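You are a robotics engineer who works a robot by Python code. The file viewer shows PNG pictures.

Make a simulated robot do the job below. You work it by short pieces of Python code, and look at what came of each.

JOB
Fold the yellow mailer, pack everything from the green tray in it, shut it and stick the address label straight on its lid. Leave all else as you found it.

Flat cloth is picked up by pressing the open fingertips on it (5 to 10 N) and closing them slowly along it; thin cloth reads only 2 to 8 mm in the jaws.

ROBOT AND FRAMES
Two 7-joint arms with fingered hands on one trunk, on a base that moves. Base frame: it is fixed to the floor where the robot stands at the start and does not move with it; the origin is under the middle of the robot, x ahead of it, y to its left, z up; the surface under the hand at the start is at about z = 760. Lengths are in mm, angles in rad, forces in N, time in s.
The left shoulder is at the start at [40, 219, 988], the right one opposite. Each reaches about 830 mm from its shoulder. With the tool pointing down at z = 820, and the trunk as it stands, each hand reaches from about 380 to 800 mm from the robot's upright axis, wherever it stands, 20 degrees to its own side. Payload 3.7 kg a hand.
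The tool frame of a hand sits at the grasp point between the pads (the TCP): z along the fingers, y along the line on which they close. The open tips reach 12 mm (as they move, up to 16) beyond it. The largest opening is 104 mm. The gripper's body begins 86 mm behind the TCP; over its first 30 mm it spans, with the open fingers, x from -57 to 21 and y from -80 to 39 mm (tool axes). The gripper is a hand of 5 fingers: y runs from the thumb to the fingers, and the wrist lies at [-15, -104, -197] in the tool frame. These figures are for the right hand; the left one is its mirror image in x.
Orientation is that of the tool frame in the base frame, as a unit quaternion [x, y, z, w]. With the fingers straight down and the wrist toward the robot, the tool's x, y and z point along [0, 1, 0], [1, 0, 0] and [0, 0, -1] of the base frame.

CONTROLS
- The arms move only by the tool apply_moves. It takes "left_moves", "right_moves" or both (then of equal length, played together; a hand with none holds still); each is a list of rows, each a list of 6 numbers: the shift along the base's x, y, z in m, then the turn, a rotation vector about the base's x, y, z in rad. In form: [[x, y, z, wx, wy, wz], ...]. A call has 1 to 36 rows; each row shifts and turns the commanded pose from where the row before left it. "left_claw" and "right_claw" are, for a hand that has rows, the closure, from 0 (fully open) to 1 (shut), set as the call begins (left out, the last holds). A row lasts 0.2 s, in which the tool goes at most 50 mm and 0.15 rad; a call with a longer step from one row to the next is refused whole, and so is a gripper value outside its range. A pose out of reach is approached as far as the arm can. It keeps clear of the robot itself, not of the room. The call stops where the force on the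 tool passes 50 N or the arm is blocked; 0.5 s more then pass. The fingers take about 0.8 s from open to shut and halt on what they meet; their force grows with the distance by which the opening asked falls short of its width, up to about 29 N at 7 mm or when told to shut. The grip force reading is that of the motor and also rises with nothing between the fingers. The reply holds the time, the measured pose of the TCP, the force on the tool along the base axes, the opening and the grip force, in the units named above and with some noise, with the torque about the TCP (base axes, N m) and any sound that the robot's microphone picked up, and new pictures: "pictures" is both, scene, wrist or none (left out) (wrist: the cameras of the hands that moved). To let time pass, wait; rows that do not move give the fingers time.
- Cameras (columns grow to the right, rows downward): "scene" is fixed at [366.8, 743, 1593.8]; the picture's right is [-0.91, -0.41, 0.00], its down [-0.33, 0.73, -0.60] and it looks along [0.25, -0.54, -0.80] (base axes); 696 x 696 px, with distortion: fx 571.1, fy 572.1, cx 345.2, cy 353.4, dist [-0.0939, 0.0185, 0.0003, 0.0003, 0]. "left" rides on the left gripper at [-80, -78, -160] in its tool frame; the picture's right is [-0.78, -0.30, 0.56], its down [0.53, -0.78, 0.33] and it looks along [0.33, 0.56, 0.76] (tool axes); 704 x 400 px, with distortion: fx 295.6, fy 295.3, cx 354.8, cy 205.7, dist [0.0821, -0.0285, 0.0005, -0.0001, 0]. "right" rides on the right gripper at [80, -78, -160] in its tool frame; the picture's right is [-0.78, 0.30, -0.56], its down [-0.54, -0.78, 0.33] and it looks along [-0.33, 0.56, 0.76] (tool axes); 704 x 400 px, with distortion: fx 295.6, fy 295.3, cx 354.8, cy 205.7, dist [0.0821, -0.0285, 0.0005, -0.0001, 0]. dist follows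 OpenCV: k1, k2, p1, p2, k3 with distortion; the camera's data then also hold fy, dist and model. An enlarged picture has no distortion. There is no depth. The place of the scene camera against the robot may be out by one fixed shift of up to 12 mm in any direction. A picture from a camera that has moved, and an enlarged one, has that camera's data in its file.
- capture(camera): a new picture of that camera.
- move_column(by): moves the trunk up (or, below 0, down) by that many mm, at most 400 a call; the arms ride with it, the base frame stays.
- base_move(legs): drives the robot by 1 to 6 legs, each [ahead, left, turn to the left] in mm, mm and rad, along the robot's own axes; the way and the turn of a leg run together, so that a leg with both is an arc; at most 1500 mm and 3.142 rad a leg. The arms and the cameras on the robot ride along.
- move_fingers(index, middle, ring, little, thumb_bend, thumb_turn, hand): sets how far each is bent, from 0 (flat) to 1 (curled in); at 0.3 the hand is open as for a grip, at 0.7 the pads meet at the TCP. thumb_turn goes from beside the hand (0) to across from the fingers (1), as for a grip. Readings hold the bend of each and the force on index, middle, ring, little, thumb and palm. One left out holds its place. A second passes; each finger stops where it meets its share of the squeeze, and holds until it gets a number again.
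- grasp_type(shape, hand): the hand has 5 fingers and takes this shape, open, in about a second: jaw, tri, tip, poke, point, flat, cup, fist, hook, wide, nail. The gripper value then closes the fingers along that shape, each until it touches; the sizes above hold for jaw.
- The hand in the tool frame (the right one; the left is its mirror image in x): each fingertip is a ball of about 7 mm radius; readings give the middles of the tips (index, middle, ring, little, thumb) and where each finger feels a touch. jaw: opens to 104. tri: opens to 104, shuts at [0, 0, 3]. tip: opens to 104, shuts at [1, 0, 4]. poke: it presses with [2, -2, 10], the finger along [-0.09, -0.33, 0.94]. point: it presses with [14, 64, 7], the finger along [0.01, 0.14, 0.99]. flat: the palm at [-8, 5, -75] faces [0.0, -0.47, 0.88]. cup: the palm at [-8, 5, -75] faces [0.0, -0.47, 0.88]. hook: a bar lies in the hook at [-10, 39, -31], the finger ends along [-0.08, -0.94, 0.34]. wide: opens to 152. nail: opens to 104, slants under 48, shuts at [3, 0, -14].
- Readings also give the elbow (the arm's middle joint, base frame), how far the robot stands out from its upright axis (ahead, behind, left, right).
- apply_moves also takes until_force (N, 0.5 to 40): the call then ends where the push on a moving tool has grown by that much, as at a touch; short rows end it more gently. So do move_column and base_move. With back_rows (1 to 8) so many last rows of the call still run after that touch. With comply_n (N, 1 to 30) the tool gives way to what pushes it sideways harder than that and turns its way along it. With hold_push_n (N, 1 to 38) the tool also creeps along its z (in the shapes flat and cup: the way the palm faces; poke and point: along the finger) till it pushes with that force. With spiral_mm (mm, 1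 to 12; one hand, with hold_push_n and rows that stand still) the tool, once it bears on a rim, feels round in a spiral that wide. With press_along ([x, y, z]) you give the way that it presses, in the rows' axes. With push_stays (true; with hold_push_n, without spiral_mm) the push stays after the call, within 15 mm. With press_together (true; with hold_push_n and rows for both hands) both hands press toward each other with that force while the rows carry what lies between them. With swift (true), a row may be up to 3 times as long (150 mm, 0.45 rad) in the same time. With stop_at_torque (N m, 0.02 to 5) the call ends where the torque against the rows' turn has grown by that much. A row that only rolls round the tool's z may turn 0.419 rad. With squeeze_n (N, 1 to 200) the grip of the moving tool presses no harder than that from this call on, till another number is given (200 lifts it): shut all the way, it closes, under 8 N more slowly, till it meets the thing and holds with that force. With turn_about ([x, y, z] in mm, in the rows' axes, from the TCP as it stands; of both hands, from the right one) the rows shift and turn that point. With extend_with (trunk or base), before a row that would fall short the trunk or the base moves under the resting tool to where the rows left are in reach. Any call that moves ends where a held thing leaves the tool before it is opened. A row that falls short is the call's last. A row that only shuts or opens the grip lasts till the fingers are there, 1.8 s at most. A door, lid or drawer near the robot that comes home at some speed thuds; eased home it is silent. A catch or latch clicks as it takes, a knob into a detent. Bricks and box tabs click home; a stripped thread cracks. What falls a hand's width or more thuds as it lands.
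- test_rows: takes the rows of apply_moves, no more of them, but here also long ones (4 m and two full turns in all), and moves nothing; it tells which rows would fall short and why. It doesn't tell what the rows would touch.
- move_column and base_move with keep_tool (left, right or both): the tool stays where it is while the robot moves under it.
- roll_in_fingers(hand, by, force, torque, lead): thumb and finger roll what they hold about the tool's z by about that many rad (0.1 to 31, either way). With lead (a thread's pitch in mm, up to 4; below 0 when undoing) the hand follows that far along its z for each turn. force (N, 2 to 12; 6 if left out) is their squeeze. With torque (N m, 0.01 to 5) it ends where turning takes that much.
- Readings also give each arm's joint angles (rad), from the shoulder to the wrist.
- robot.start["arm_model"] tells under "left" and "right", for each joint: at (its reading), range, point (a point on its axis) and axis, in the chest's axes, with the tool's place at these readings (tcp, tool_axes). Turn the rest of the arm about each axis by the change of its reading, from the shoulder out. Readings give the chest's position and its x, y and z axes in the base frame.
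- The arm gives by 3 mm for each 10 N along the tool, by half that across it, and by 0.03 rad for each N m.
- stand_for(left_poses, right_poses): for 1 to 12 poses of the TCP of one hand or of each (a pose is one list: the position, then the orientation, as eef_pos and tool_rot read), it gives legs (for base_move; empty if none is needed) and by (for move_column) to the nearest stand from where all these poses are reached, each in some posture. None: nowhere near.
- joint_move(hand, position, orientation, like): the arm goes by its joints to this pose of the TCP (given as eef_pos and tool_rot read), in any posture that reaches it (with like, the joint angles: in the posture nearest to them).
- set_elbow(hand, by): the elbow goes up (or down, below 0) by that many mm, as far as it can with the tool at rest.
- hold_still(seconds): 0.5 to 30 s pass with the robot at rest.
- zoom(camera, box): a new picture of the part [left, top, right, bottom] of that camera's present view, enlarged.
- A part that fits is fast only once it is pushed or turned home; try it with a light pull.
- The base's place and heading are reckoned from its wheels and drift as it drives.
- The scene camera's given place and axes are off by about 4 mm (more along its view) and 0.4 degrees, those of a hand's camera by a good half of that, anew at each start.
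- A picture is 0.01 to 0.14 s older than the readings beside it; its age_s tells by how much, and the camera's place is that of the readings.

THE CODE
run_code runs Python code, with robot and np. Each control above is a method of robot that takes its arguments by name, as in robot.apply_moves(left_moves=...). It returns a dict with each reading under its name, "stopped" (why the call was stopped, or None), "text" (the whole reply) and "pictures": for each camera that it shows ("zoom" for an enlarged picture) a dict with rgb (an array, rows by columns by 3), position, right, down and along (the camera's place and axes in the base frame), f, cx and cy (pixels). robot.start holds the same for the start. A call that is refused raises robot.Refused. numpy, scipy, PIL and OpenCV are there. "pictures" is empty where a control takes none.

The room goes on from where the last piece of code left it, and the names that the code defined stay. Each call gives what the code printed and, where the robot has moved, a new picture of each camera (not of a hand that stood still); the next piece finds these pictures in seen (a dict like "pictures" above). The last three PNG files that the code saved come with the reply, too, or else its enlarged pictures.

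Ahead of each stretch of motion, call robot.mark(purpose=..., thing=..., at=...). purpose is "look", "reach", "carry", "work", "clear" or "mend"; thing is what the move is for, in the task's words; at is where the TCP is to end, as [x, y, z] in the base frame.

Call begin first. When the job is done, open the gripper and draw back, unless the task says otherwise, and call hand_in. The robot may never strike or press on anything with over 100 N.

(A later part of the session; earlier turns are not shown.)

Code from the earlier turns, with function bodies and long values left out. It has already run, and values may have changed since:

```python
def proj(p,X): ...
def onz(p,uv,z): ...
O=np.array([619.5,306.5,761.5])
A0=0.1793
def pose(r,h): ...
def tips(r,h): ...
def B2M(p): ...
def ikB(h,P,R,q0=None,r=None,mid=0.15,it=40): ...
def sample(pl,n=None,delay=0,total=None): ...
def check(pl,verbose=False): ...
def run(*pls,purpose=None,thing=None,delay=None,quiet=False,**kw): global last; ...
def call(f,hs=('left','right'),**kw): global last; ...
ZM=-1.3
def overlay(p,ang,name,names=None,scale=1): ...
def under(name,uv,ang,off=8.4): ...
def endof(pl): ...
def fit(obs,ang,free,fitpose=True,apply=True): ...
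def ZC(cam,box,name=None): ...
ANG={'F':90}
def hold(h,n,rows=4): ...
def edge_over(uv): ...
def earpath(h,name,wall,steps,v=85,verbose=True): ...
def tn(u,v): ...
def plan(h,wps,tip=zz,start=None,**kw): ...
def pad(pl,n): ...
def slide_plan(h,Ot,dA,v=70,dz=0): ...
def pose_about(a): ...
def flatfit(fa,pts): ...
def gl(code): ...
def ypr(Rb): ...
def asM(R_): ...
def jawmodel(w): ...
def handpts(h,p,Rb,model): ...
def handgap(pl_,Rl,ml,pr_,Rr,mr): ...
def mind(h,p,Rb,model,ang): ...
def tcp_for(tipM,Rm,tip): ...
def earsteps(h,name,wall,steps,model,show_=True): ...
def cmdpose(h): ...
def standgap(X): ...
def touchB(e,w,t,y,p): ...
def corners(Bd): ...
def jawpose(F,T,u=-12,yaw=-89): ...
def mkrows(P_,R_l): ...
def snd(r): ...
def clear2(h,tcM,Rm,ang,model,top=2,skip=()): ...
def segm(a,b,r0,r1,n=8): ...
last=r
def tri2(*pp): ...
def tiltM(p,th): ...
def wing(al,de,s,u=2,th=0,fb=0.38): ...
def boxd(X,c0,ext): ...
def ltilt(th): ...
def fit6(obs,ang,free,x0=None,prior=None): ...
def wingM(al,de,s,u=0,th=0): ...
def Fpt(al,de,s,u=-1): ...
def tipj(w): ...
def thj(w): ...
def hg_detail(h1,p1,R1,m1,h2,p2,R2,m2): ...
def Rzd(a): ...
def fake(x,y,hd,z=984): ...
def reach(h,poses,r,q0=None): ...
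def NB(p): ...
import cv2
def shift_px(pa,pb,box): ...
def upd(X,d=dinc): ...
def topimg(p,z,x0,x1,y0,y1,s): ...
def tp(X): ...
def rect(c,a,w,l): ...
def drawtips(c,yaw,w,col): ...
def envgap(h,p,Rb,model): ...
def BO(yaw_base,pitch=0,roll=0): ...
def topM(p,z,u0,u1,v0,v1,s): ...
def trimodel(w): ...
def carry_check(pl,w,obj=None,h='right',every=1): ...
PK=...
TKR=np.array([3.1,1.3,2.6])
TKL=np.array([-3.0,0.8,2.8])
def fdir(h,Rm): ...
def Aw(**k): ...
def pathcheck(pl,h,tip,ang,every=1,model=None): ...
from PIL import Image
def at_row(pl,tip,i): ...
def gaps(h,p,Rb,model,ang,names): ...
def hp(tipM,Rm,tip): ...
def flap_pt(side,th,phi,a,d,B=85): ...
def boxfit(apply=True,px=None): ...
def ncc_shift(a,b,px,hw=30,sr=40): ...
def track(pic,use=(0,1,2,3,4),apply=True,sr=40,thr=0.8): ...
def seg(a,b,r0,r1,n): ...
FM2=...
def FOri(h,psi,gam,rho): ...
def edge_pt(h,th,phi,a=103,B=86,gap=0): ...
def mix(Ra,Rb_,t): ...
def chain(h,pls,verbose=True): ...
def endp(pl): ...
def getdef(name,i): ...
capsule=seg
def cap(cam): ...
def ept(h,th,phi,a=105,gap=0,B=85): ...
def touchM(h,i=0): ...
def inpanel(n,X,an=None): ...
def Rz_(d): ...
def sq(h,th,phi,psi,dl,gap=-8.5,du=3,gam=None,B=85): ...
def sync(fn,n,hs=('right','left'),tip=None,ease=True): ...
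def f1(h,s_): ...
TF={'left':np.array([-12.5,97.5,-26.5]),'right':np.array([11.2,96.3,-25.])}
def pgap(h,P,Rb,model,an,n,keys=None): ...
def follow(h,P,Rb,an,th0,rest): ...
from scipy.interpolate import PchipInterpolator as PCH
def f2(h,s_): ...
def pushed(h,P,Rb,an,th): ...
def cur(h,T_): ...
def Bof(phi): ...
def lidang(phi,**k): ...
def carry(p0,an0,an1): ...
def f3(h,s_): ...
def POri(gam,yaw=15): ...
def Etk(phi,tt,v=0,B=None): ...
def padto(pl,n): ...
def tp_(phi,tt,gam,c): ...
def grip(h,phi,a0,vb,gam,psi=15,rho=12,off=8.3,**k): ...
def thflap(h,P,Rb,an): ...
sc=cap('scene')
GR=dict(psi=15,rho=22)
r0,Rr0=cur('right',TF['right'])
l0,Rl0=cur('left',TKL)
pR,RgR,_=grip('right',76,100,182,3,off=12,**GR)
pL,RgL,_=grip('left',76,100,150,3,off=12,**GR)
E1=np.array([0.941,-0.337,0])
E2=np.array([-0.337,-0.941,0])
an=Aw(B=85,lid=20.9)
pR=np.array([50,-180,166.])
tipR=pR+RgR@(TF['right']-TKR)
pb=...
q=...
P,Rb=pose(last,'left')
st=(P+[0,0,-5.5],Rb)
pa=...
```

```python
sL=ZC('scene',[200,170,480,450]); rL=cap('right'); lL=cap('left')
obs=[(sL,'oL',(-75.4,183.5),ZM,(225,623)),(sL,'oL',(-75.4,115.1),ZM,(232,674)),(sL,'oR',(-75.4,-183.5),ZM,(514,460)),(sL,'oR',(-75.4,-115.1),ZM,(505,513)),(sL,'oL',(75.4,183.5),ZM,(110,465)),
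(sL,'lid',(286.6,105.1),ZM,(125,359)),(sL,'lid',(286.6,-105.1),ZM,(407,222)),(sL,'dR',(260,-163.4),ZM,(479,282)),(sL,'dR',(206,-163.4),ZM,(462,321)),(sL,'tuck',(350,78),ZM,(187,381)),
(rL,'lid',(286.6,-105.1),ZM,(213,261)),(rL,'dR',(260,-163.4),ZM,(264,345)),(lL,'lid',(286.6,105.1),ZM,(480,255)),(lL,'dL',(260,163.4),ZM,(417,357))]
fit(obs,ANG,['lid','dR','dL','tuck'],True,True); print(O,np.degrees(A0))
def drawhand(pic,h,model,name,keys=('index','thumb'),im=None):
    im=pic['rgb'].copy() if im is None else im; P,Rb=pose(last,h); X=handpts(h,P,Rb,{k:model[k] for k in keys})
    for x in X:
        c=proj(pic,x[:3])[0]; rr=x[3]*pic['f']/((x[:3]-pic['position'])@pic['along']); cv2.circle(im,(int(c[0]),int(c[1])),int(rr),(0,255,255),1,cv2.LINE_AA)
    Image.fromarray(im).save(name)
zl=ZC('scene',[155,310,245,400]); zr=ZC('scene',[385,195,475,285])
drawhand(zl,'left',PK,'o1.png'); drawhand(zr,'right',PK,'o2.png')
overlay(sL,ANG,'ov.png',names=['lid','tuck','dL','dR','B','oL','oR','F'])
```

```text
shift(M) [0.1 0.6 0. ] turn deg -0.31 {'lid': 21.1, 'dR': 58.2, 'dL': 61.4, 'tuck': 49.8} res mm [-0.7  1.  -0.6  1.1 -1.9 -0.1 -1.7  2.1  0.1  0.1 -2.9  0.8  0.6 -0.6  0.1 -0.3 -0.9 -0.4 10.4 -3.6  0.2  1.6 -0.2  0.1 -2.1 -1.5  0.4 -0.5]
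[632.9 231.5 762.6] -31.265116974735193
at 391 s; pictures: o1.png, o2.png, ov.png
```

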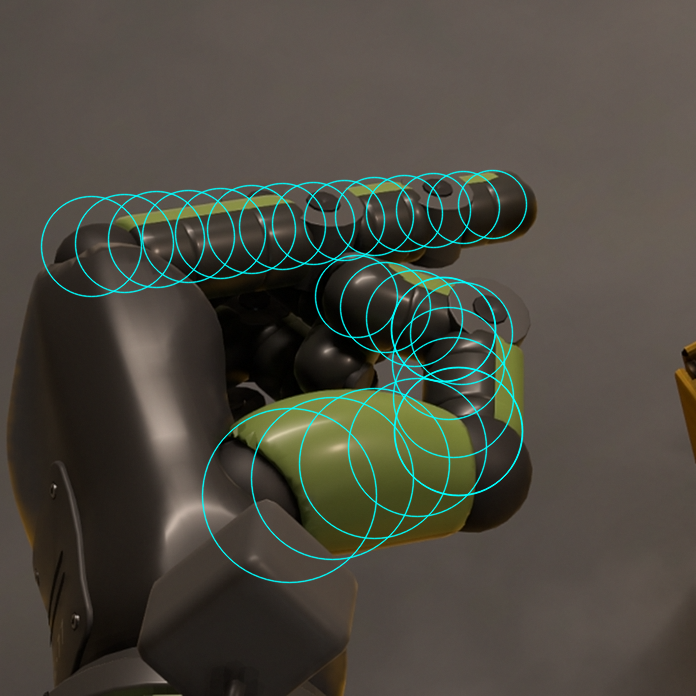

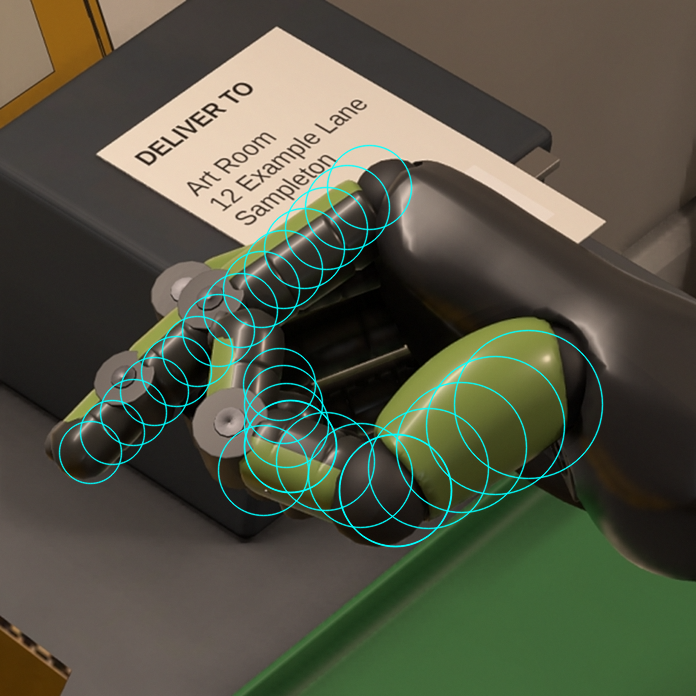

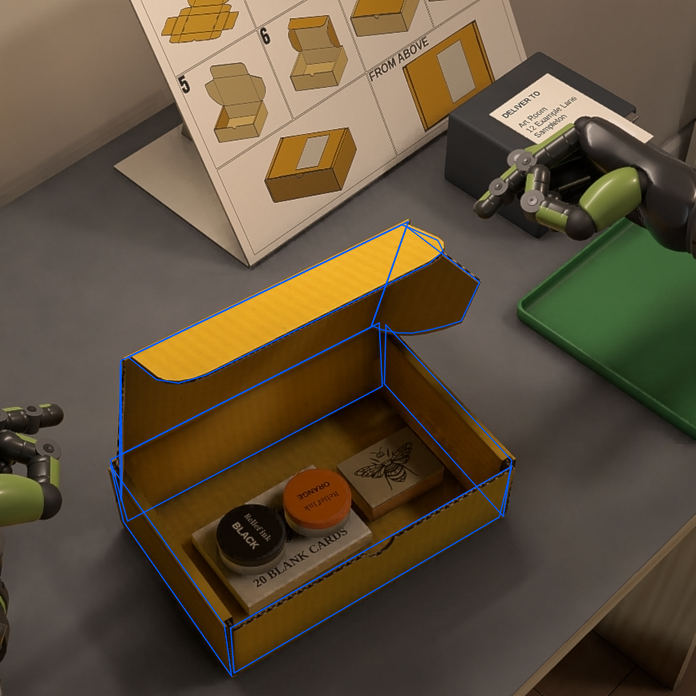

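```python
hl=ZC('left',[240,180,440,380],'hl.png'); hr=ZC('right',[264,180,464,380],'hr.png')
print(last['left_fingertips'],last['right_fingertips'])
```

```text
[[-2.0, 0.3, 3.8], [8.9, -3.7, -47.3], [25.0, -7.1, -54.8], [37.1, -9.4, -61.8], [-5.9, -2.9, -41.7]] [[2.3, 4.3, 4.0], [-9.0, -3.3, -41.4], [-24.4, -7.1, -52.4], [-37.7, -8.8, -55.6], [11.3, 1.6, -39.4]]
at 391 s; pictures: hl.png, hr.png
```

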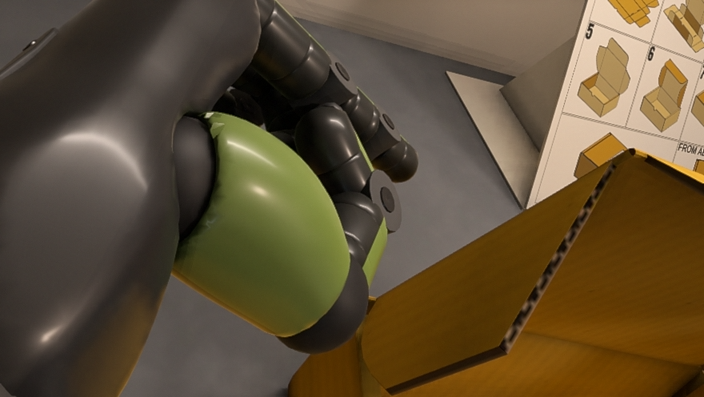

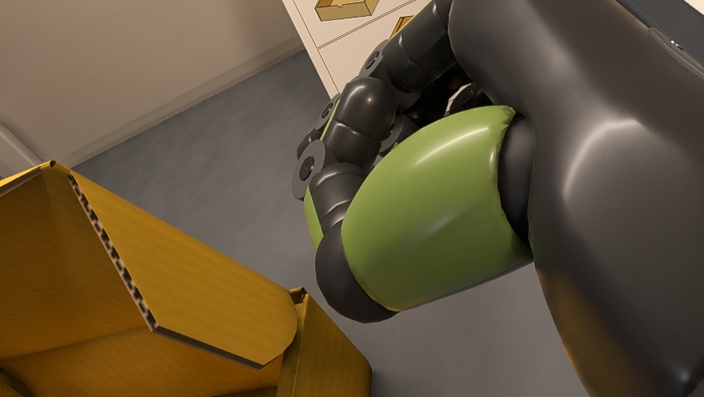

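```python
P,Rb=pose(last,'left')
for nm,a_,b_ in (('IP pin',(388,199),(487,305)),('MCP',(318,302),(480,475)),('tip',(398,162),(505,208))):
    X,e=tri2((hl,a_),(zl,b_)); print(nm,(Rb.T@(X-P)).round(1),np.round(e,1),'px/mm',zl['f']/((X-zl['position'])@zl['along']))
```

```text
IP pin [-10.8 -22.8 -25.5] [1. 1.] px/mm 5.172144776360916
MCP [ -0.5 -46.5 -50.7] [0.3 0.3] px/mm 5.278420160666594
tip [-2.  -0.8  5. ] [0.5 0.5] px/mm 4.9774866123731005
at 391 s; pictures: none, as the robot has not moved
```

```python
PK['thumb']=np.vstack([capsule([-8,-32,-88],[-2,-46.5,-50.7],16,10.5,6),capsule([-2,-46.5,-50.7],[-3.5,-23,-26.5],8,7.5,8),capsule([-3.5,-23,-26.5],[-6,-3,-41.5],7.5,7,5)])
TKL=np.array([-2.5,0.5,3.3]); TK={'left':TKL,'right':TKR}
PH0=180-ANG['B']-ANG['lid']; print(PH0)
for phi,a0,vb,gam,off in ((PH0,100,125,3,11),(PH0,100,112,3,11),(PH0,100,102,3,10),(PH0,100,96,3,9),(PH0,100,92,3,8.5),(PH0,100,90,3,8.5),(66,97,91,3,8),(56,94,92,3,8),(48,92,96,8,8),(28,92,97,20,8),(8,92,97,25,8)):
    h='right'; p,Rm,an=grip(h,phi,a0,vb,gam,off=off,**GR); P,Rb=hp(p,Rm,TK[h]); th=thflap(h,P,Rb,an)
    q=inpanel('dR',B2M(P+Rb@np.array([3.5,-23,-26.5])),{**an,'dR':min(th,110)})
    print(round(phi),p.round(0),'flap',th,'a,d',round(q[0]-142.3),round(abs(q[1])-105.1),gaps(h,P,Rb,PK,{**an,'dR':90},['lid','tuck','oR','bR','F']))
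```

```text
73.85027412246357
74 [  63. -125.  166.] flap 48 a,d 115 39 index/lid 14 thumb/lid 33 index/tuck 44 thumb/tuck 46
74 [  63. -112.  166.] flap 60 a,d 115 29 index/lid 5 thumb/lid 22 thumb/tuck 37 index/tuck 38
74 [  62. -102.  165.] flap 76 a,d 115 23 index/lid 2 thumb/lid 16 curl/lid 32 thumb/tuck 32
74 [ 61. -96. 165.] flap 92 a,d 115 21 index/lid 1 thumb/lid 13 curl/lid 25 thumb/tuck 29
74 [ 60. -92. 165.] flap 103 a,d 115 20 index/lid 0 thumb/lid 11 curl/lid 21 thumb/tuck 27
74 [ 60. -90. 165.] flap 108 a,d 115 20 index/lid 0 thumb/lid 10 curl/lid 19 thumb/tuck 26
66 [ 45. -91. 158.] flap 107 a,d 116 18 index/lid -0 thumb/lid 9 curl/lid 20 thumb/tuck 25
56 [ 29. -92. 149.] flap 107 a,d 117 14 index/lid -0 thumb/lid 6 curl/lid 22 thumb/tuck 24
48 [ 19. -96. 140.] flap 95 a,d 120 10 index/lid -0 thumb/lid 4 thumb/tuck 20 curl/lid 26
28 [ -3. -97. 117.] flap 40 a,d 126 1 index/lid -0 thumb/lid 3 thumb/tuck 12 curl/lid 28
8 [-16. -97.  87.] flap 40 a,d 123 -9 index/lid -0 index/bR 15 thumb/lid 15 index/oR 18
at 391 s; pictures: none, as the robot has not moved
```

```python
def gp(h,phi,a0,vb,gam,off): 
    p,Rm,_=grip(h,phi,a0,vb,gam,off=off,**GR); return p,Rm
CV={}
for h in ('right','left'):
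    c0,_=cur(h,TK[h]); CV[h]=PCH([0,0.42,0.7,1],np.array([c0,gp(h,PH0,100,126,3,12)[0],gp(h,PH0,100,106,3,10)[0],gp(h,PH0,100,93,3,8)[0]]))
def f4(h,s_): return CV[h](s_),FOri(h,15,3,22)
pb,pa=sync(f4,10,tip=TK); check(pb); check(pa)
r=run(pb,pa,purpose='work',thing='hold both dust flaps square, fingers behind the lid')
for h in ('left','right'): print(last[h+'_fingertips'],last.get(h+'_touch'))
sM=ZC('scene',[200,170,480,450]); rM=cap('right'); lM=cap('left')
an=Aw(dL=97,dR=97)
overlay(sM,an,'ov.png',names=['lid','tuck','dR','dL','B','F','oL','oR']); overlay(rM,an,'or.png',scale=2,names=['lid','tuck','dL','dR','B','oL','oR']); overlay(lM,an,'ol.png',scale=2,names=['lid','tuck','dL','dR','B','oL','oR'])
```

```text
right start offset [-0.  0.  0.] 0.9
left start offset [0. 0. 0.] 1.0
right rows 10 margin 0.36 err 0.0 elbow z 819
every row is in reach
right fingertips at the last pose, as now bent (base frame): [[638.0, 119.0, 927.0], [597.0, 96.0, 931.0], [584.0, 87.0, 918.0], [579.0, 83.0, 907.0], [605.0, 100.0, 949.0]]
left rows 10 margin 0.51 err 0.0 elbow z 867
every row is in reach
left fingertips at the last pose, as now bent (base frame): [[733.0, 280.0, 927.0], [738.0, 331.0, 932.0], [740.0, 344.0, 920.0], [742.0, 354.0, 910.0], [734.0, 321.0, 944.0]]
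t 393.0 stopped None
right tcpM [ 58.7 -96.2 162.6] F(M) [-1.  -2.2  0.9] w 0.3 ff [0.0, 0.0, 0.0, 0.1, 2.2, 0.0] q [1.403, 0.468, -1.471, 1.939, 0.066, -1.201, 2.632] idxM [ 60.6 -93.2 163.2]
left tcpM [ 58.4  99.6 162.6] F(M) [ 0.5  3.6 -1.8] w 0.0 ff [0.0, 0.0, 0.0, 0.0, 2.4, 0.0] q [1.15, 0.99, -1.005, 1.363, 2.33, -0.579, 0.183] idxM [ 59.9  95.6 163.2]
>> left joints allow a turn about the tool's z of: [1.222, -1.92]
>> right joints allow a turn about the tool's z of: [1.92, -1.571]
[[-2.0, 0.3, 3.8], [8.9, -3.7, -47.3], [25.0, -7.1, -54.8], [37.1, -9.4, -61.8], [-5.9, -2.9, -41.7]] [None, None, None, None, [-4.7, -22.7, -20.5]]
[[1.6, 0.9, 3.1], [-7.9, -2.9, -46.7], [-25.8, -7.2, -54.7], [-37.4, -9.5, -61.5], [6.1, -3.1, -40.6]] [None, None, None, None, [6.0, -22.1, -20.1]]
at 393 s; pictures: scene, right, left, ov.png, or.png, ol.png
```

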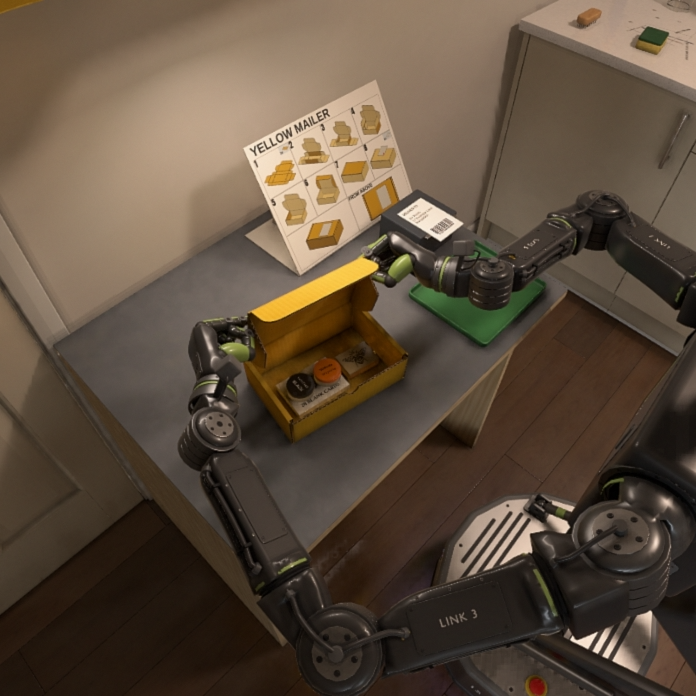

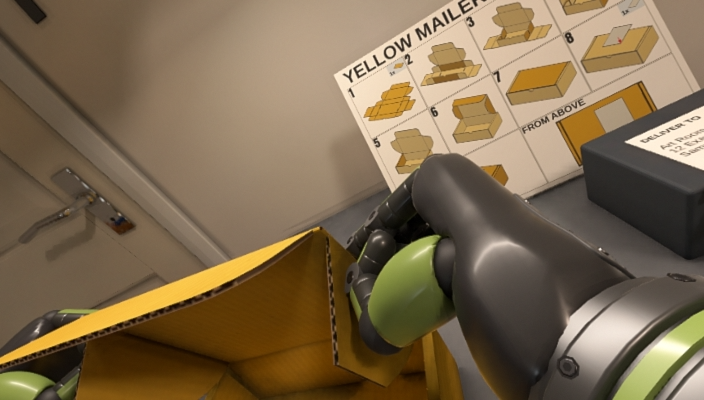

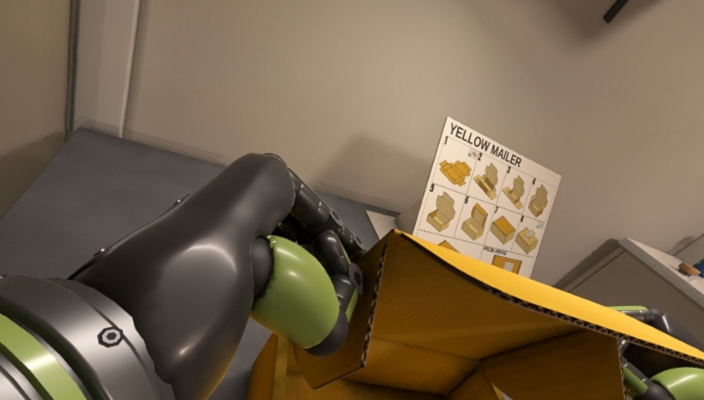

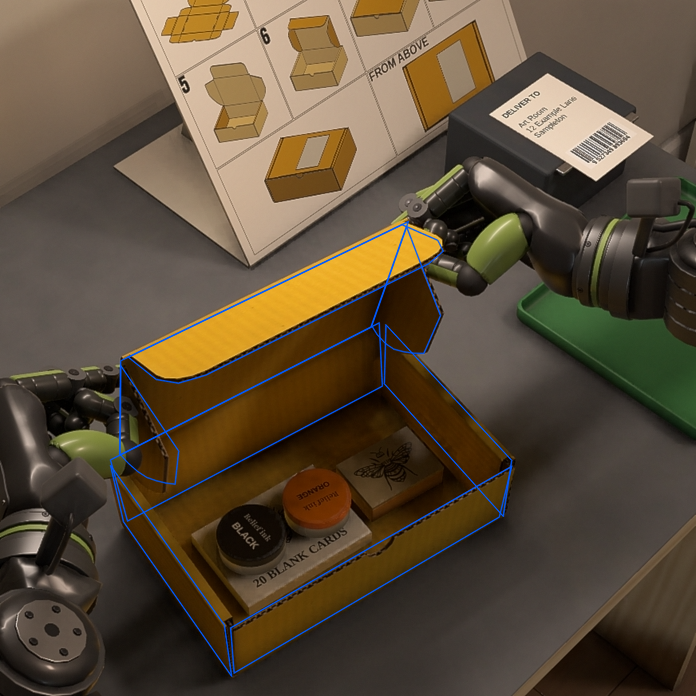

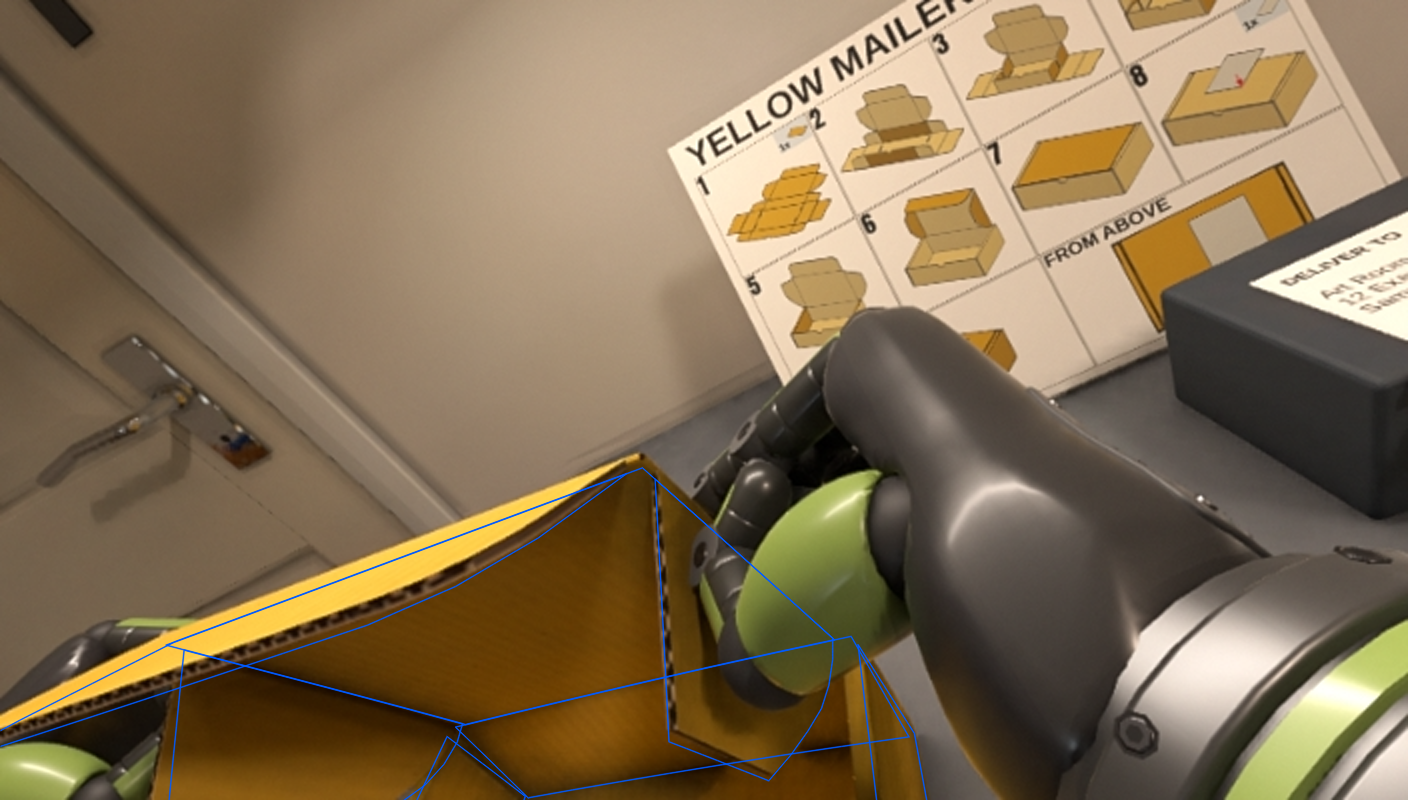

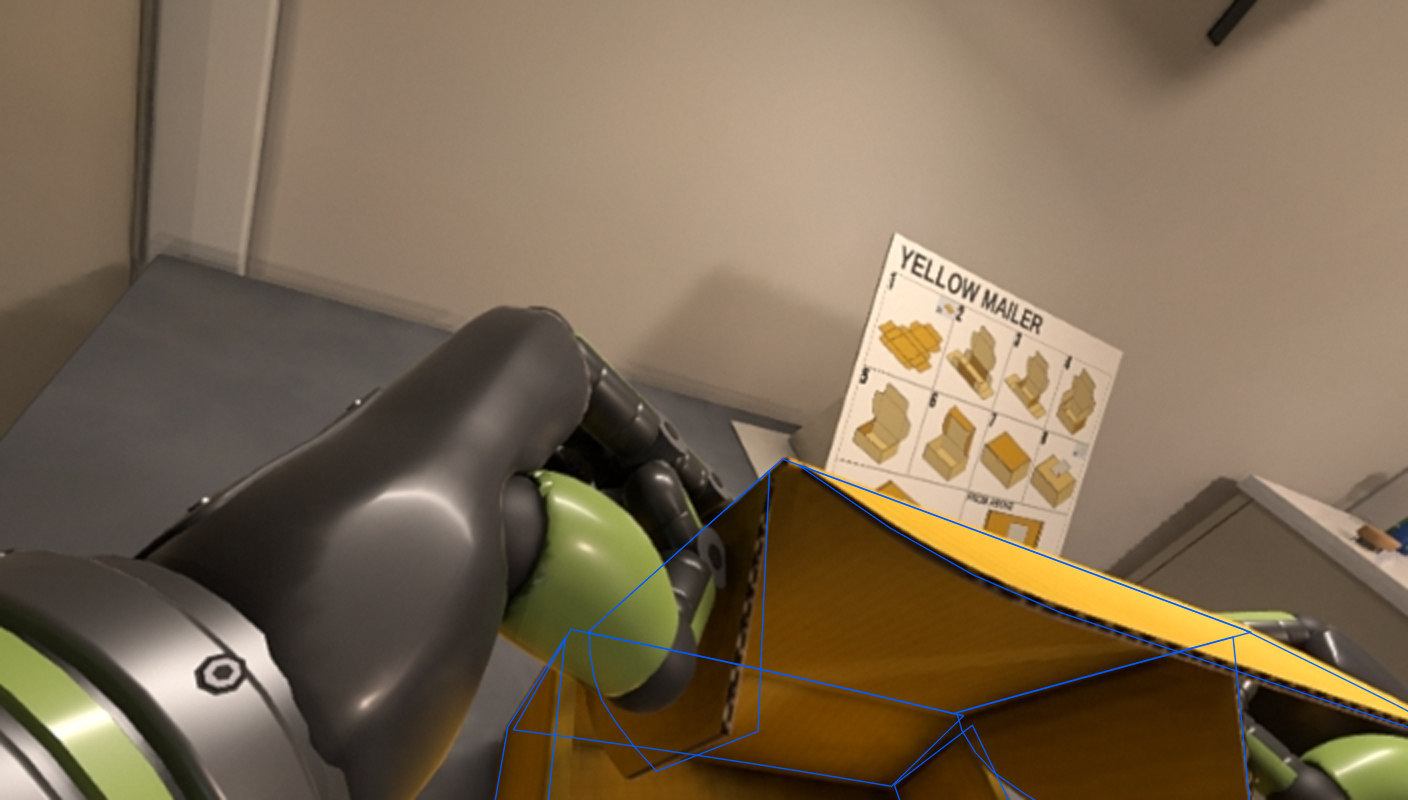

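```python
def f5(h,s_):
    phi=np.interp(s_,[0,0.12,1],[PH0,PH0-1,50]); vb=np.interp(phi,[50,57,PH0-1,PH0],[94.5,92.5,92.5,93] if h=='right' else [92.5,90,90,93])
    return gp(h,phi,np.interp(phi,[50,PH0],[93,100]),vb,np.interp(phi,[50,58],[6,3]),8)
pb,pa=sync(f5,10,tip=TK); check(pb); check(pa)
r=run(pb,pa,purpose='work',thing='lower the lid with the dust flaps inside the walls')
for h in ('left','right'): print(last.get(h+'_touch'))
sM=ZC('scene',[200,170,480,450]); rM=cap('right'); lM=cap('left')
an=lidang(50,dL=92,dR=92)
overlay(sM,an,'ov.png',names=['lid','tuck','dR','dL','B','F','oL','oR'])
```

```text
right start offset [-0.2 -0.3  0.3] 0.4
left start offset [ 0.4  0.  -0.2] 0.8
right rows 10 margin 0.45 err 0.0 elbow z 792
every row is in reach
right fingertips at the last pose, as now bent (base frame): [[602.0, 140.0, 904.0], [560.0, 112.0, 913.0], [548.0, 105.0, 899.0], [540.0, 99.0, 890.0], [567.0, 120.0, 923.0]]
left rows 10 margin 0.59 err 0.0 elbow z 873
every row is in reach
left fingertips at the last pose, as now bent (base frame): [[699.0, 300.0, 905.0], [704.0, 351.0, 913.0], [705.0, 364.0, 900.0], [707.0, 375.0, 892.0], [701.0, 340.0, 924.0]]
t 395.5 stopped None
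right tcpM [ 18.4 -97.5 142.1] F(M) [ 1.1 -2.5  2.1] w 0.3 ff [4.7, 0.0, 0.0, 0.0, 3.8, 0.0] q [1.3, 0.452, -1.429, 2.049, 0.035, -1.312, 2.613] idxM [ 19.6 -94.9 142.9]
left tcpM [ 18.3  97.1 143.5] F(M) [0.  2.7 1.9] w 0.0 ff [2.3, 0.0, 0.0, 0.1, 3.5, 0.0] q [1.112, 1.124, -1.059, 1.525, 2.353, -0.529, 0.223] idxM [ 19.5  93.1 144.1]
>> left joints allow a turn about the tool's z of: [1.571, -2.269]
>> right joints allow a turn about the tool's z of: [1.571, -3.84]
[[1.3, -4.7, 2.9], None, None, None, [-6.4, -23.2, -20.4]]
[[0.4, -4.7, 2.5], None, None, None, [6.2, -22.0, -20.6]]
at 396 s; pictures: scene, right, left, ov.png
```

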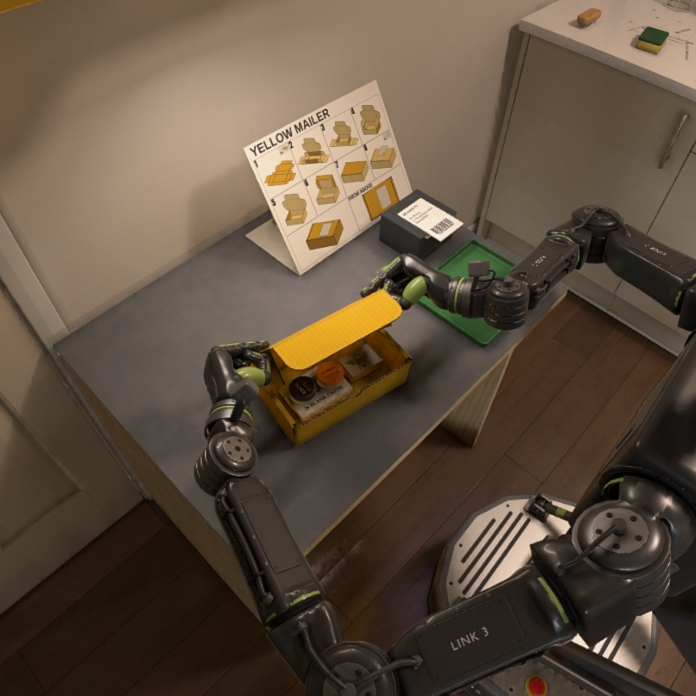

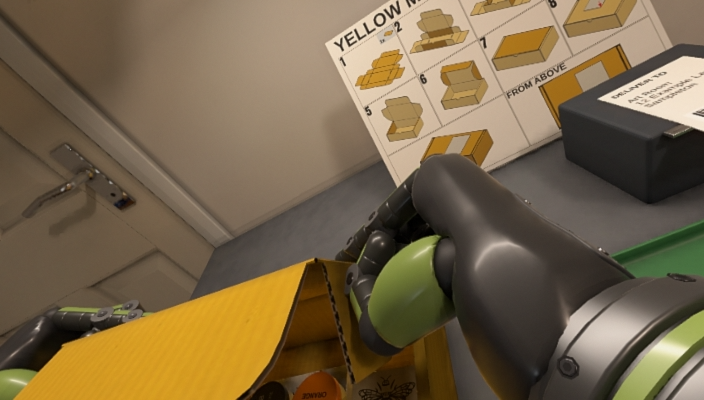

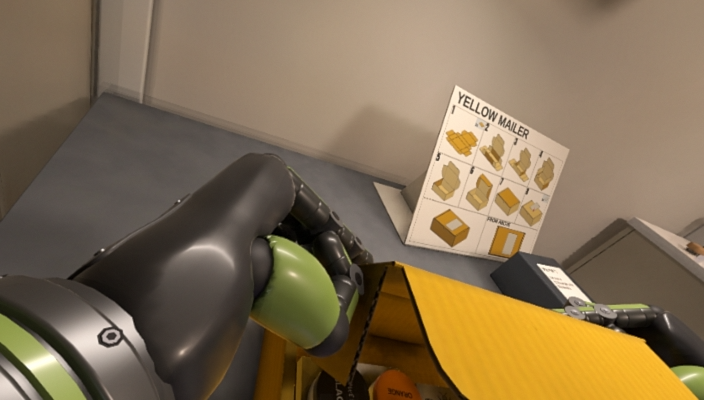

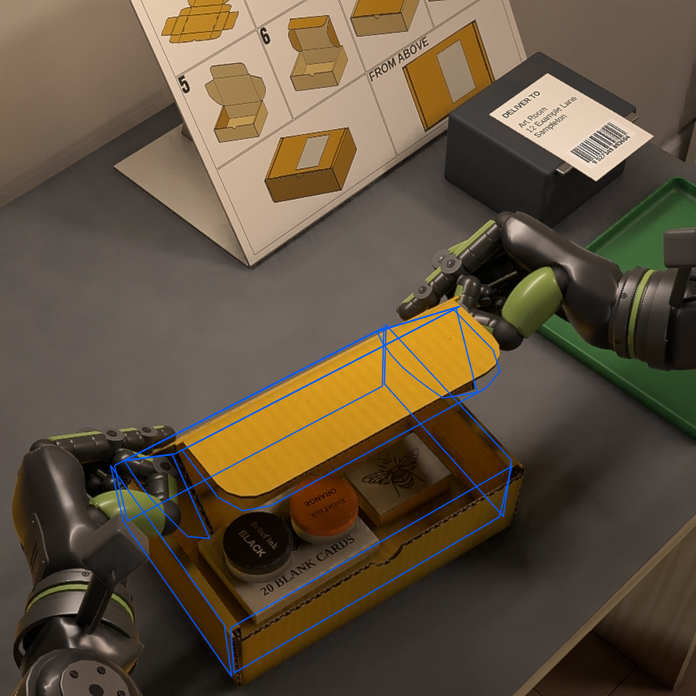

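```python
obs=[(sM,'oL',(-75.4,183.5),ZM,(233,633)),(sM,'oL',(-75.4,115.1),ZM,(239,684)),(sM,'oR',(-75.4,-183.5),ZM,(523,470)),(sM,'oR',(-75.4,-115.1),ZM,(514,523)),
(sM,'lid',(286.6,105.1),ZM,(177,442)),(sM,'lid',(286.6,-105.1),ZM,(458,299)),(rM,'lid',(286.6,-105.1),ZM,(316,260)),(rM,'lid',(286.6,105.1),ZM,(62,345)),(lM,'lid',(286.6,105.1),ZM,(394,262)),(lM,'lid',(286.6,-105.1),ZM,(644,338)),
(rM,'dR',(260,-163.4),ZM,(353,383)),(sM,'dL',(260,163.4),ZM,(214,534))]
ANG.update(B=90,lid=36,dL=97,dR=97,tuck=48)
fit(obs,ANG,['lid','dR','dL'],True,True); print(O,np.degrees(A0),180-ANG['B']-ANG['lid'])
for h in ('left','right'):
    print(h,inpanel('lid',B2M(tips(last,h)[0]))-[142.3,0,0],'cmd',cur(h,TK[h])[0],'thumb',inpanel('d'+h[0].upper(),touchM(h,4))-[142.3,105.1*(1 if h=='left' else -1),0])
z1=ZC('scene',[235,325,315,405]); overlay(z1,ANG,'o1.png',names=['dL','lid','bL']); z2=ZC('scene',[345,270,425,350]); overlay(z2,ANG,'o2.png',names=['dR','lid','bR'])
```

```text
shift(M) [-8.  -1.5  0. ] turn deg 0.24 {'lid': 35.0, 'dR': 95.4, 'dL': 91.8} res mm [ 0.2 -0.1  0.7 -0.1 -2.  -2.7 -2.1 -0.8 -1.9  0.5  1.3 -2.9 -1.4 -0.6 -1.2  1.   1.  -0.7  2.6  2.2  0.   1.4 -0.9 -1.5]
[625.3 234.4 762.6] -31.029966637258674 54.97467868054689
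left [90.  94.5 -6.4] cmd [ 28.7  93.9 142.9] thumb [115.1  12.5  -1.8]
right [ 89.4 -93.6  -5.2] cmd [ 28.2 -92.6 143.1] thumb [113.6 -13.5  -0.5]
at 396 s; pictures: scene, o1.png, o2.png
```

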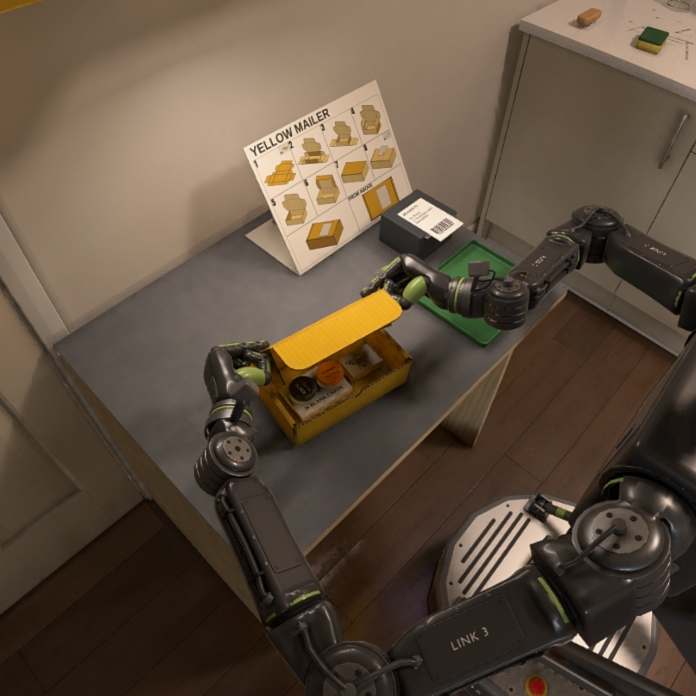

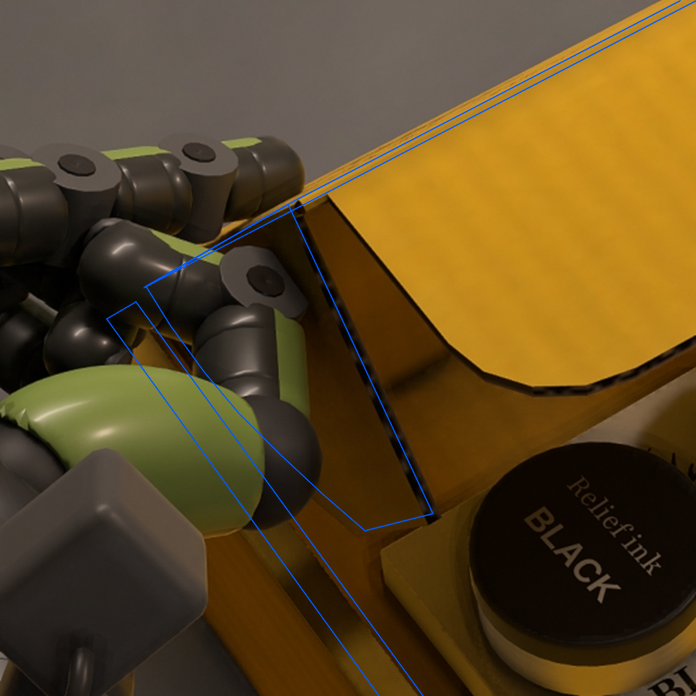

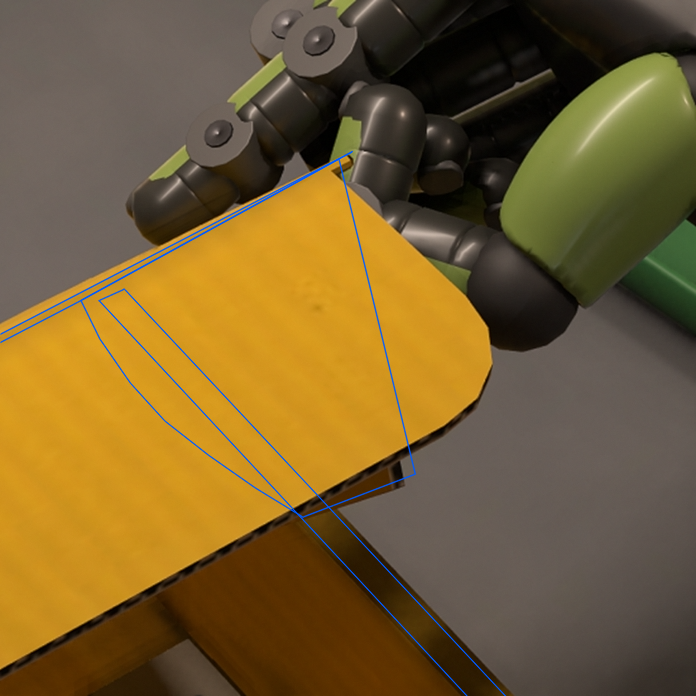

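```python
def f6(h,s_):
    phi=np.interp(s_,[0,1],[55,13]); vb=np.interp(phi,[13,44,51,55],[97,97,93.5,93.2])
    return gp(h,phi,np.interp(phi,[13,55],[88,90]),vb,np.interp(phi,[13,30,48,55],[24,19,7,6]),5)
pb,pa=sync(f6,9,tip=TK); check(pb); check(pa)
P,Rb=endp(pb); print(envgap('right',P,Rb,PK),mind('right',P,Rb,PK,lidang(13,dL=90,dR=90)))
r=run(pb,pa,purpose='work',thing='lower the lid with the dust flaps inside the walls')
sM=ZC('scene',[200,190,480,470],'s1.png')
```

```text
right start offset [ 1.5  0.6 -0.2] 0.4
left start offset [ 1.9  0.7 -0.4] 0.5
right rows 9 margin 0.42 err 0.0 elbow z 797
every row is in reach
right fingertips at the last pose, as now bent (base frame): [[565.0, 157.0, 853.0], [528.0, 127.0, 871.0], [512.0, 122.0, 861.0], [502.0, 116.0, 854.0], [538.0, 135.0, 879.0]]
left rows 9 margin 0.57 err 0.0 elbow z 916
every row is in reach
left fingertips at the last pose, as now bent (base frame): [[666.0, 323.0, 854.0], [674.0, 371.0, 871.0], [673.0, 387.0, 862.0], [673.0, 399.0, 855.0], [673.0, 358.0, 880.0]]
table 72 tray 86 items 88 disp 182 label 183 stand 263 index/lid -3 index/dR 0 index/bR 18
t 397.9 stopped None
right tcpM [ -13.6 -100.6   89.7] F(M) [1.3 0.7 2.5] w 0.3 ff [3.3, 0.1, 0.0, 0.0, 0.0, 0.1] q [1.279, 0.424, -1.381, 2.098, 0.36, -1.443, 2.601] idxM [-13.5 -97.5  89.5]
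left tcpM [-12.  101.8  91.1] F(M) [ 1.5  1.6 -0.1] w 0.0 ff [0.0, 0.0, 0.0, 0.0, 0.0, 0.1] q [1.255, 1.206, -1.255, 1.607, 2.086, -0.672, 0.597] idxM [-8.8 98.  90.8]
>> left joints allow a turn about the tool's z of: [1.745, -2.094]
>> right joints allow a turn about the tool's z of: [1.222, -1.571]
at 398 s; pictures: scene, right, left, s1.png
```

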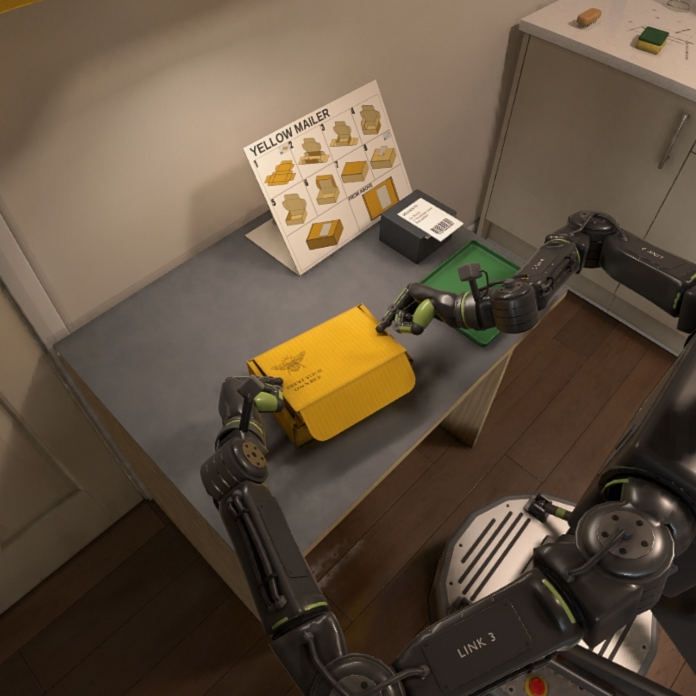

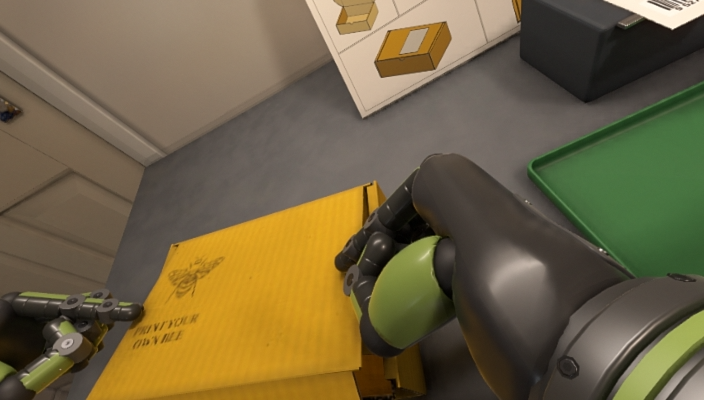

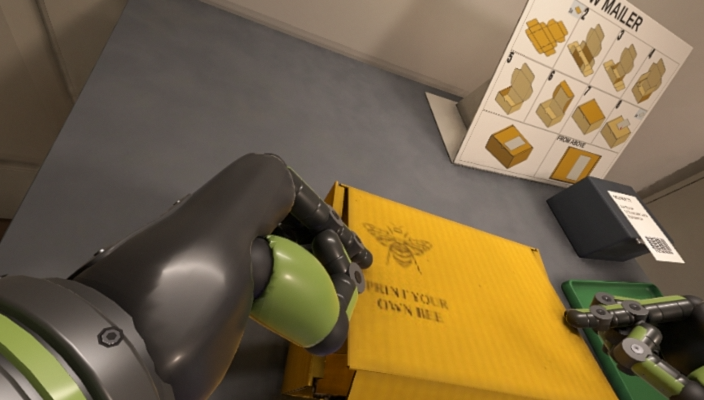

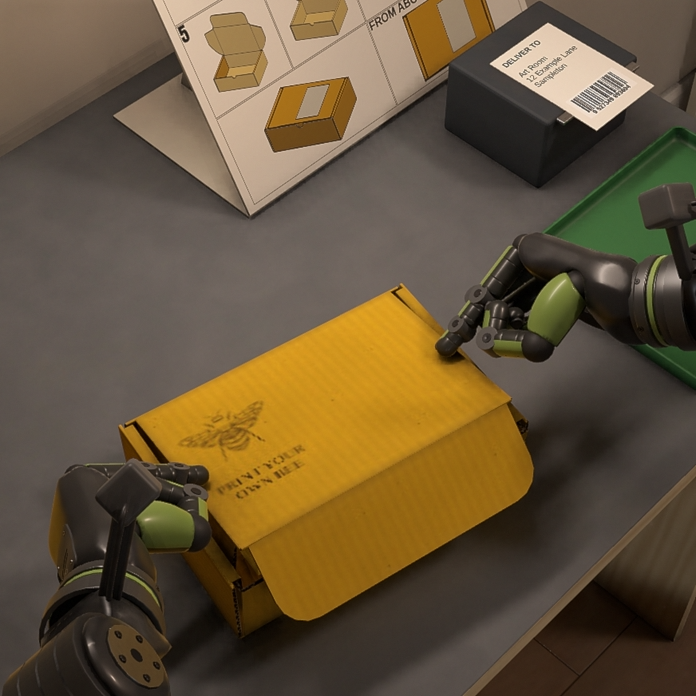

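```python
obs=[(sM,'oL',(-75.4,183.5),ZM,(235,586)),(sM,'oL',(-75.4,115.1),ZM,(241,637)),(sM,'oR',(75.4,-183.5),ZM,(402,285)),(sM,'oL',(75.4,183.5),ZM,(120,427)),
(sM,'lid',(286.6,105.1),ZM,(241,548)),(sM,'lid',(286.6,-105.1),ZM,(511,401))]
ANG.update(B=90,lid=77,dL=89,dR=89)
fit(obs,ANG,['lid'],True,True); print(O,np.degrees(A0),180-ANG['B']-ANG['lid'])
def f7(h,s_):
    phi=np.interp(s_,[0,1],[13,42]); return gp(h,phi,88,97+2*s_,24-4*s_,5+3*s_)
pb,pa=sync(f7,5,tip=TK)
r=run(pb,pa,purpose='clear',thing='lid of the yellow mailer')
sM=ZC('scene',[200,190,480,470],'s1.png')
zc=ZC('scene',[295,165,415,285],'card.png')
```

```text
shift(M) [-5.2 -0.9  0. ] turn deg -1.05 {'lid': 79.6} res mm [-0.1  0.8  0.4  0.7 -0.8 -0.2  1.5 -1.8 -1.1  1.1  0.1 -0.8]
[620.4 236.3 762.6] -32.08340997790981 10.434687362458192
right start offset [7.4 0.6 0.4] 0.7
left start offset [ 3.6  0.6 -0.4] 1.4
t 399.4 stopped None
right tcpM [ 12.8 -99.4 128.8] F(M) [ 1.   0.1 -0.1] w 0.3 ff [0.1, 0.1, 0.0, 0.0, 0.1, 0.0] q [1.34, 0.429, -1.349, 2.077, 0.367, -1.44, 2.564] idxM [ 14.4 -96.2 128.7]
left tcpM [ 12.7 103.  132.3] F(M) [-0.5 -0.3  0.2] w 0.0 ff [0.0, 0.1, 0.0, 0.0, 0.1, 0.1] q [1.288, 1.148, -1.192, 1.529, 2.129, -0.721, 0.553] idxM [ 14.8  99.8 133. ]
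>> left joints allow a turn about the tool's z of: [1.571, -2.094]
>> right joints allow a turn about the tool's z of: [1.222, -1.745]
at 399 s; pictures: scene, right, left, s1.png, card.png
```

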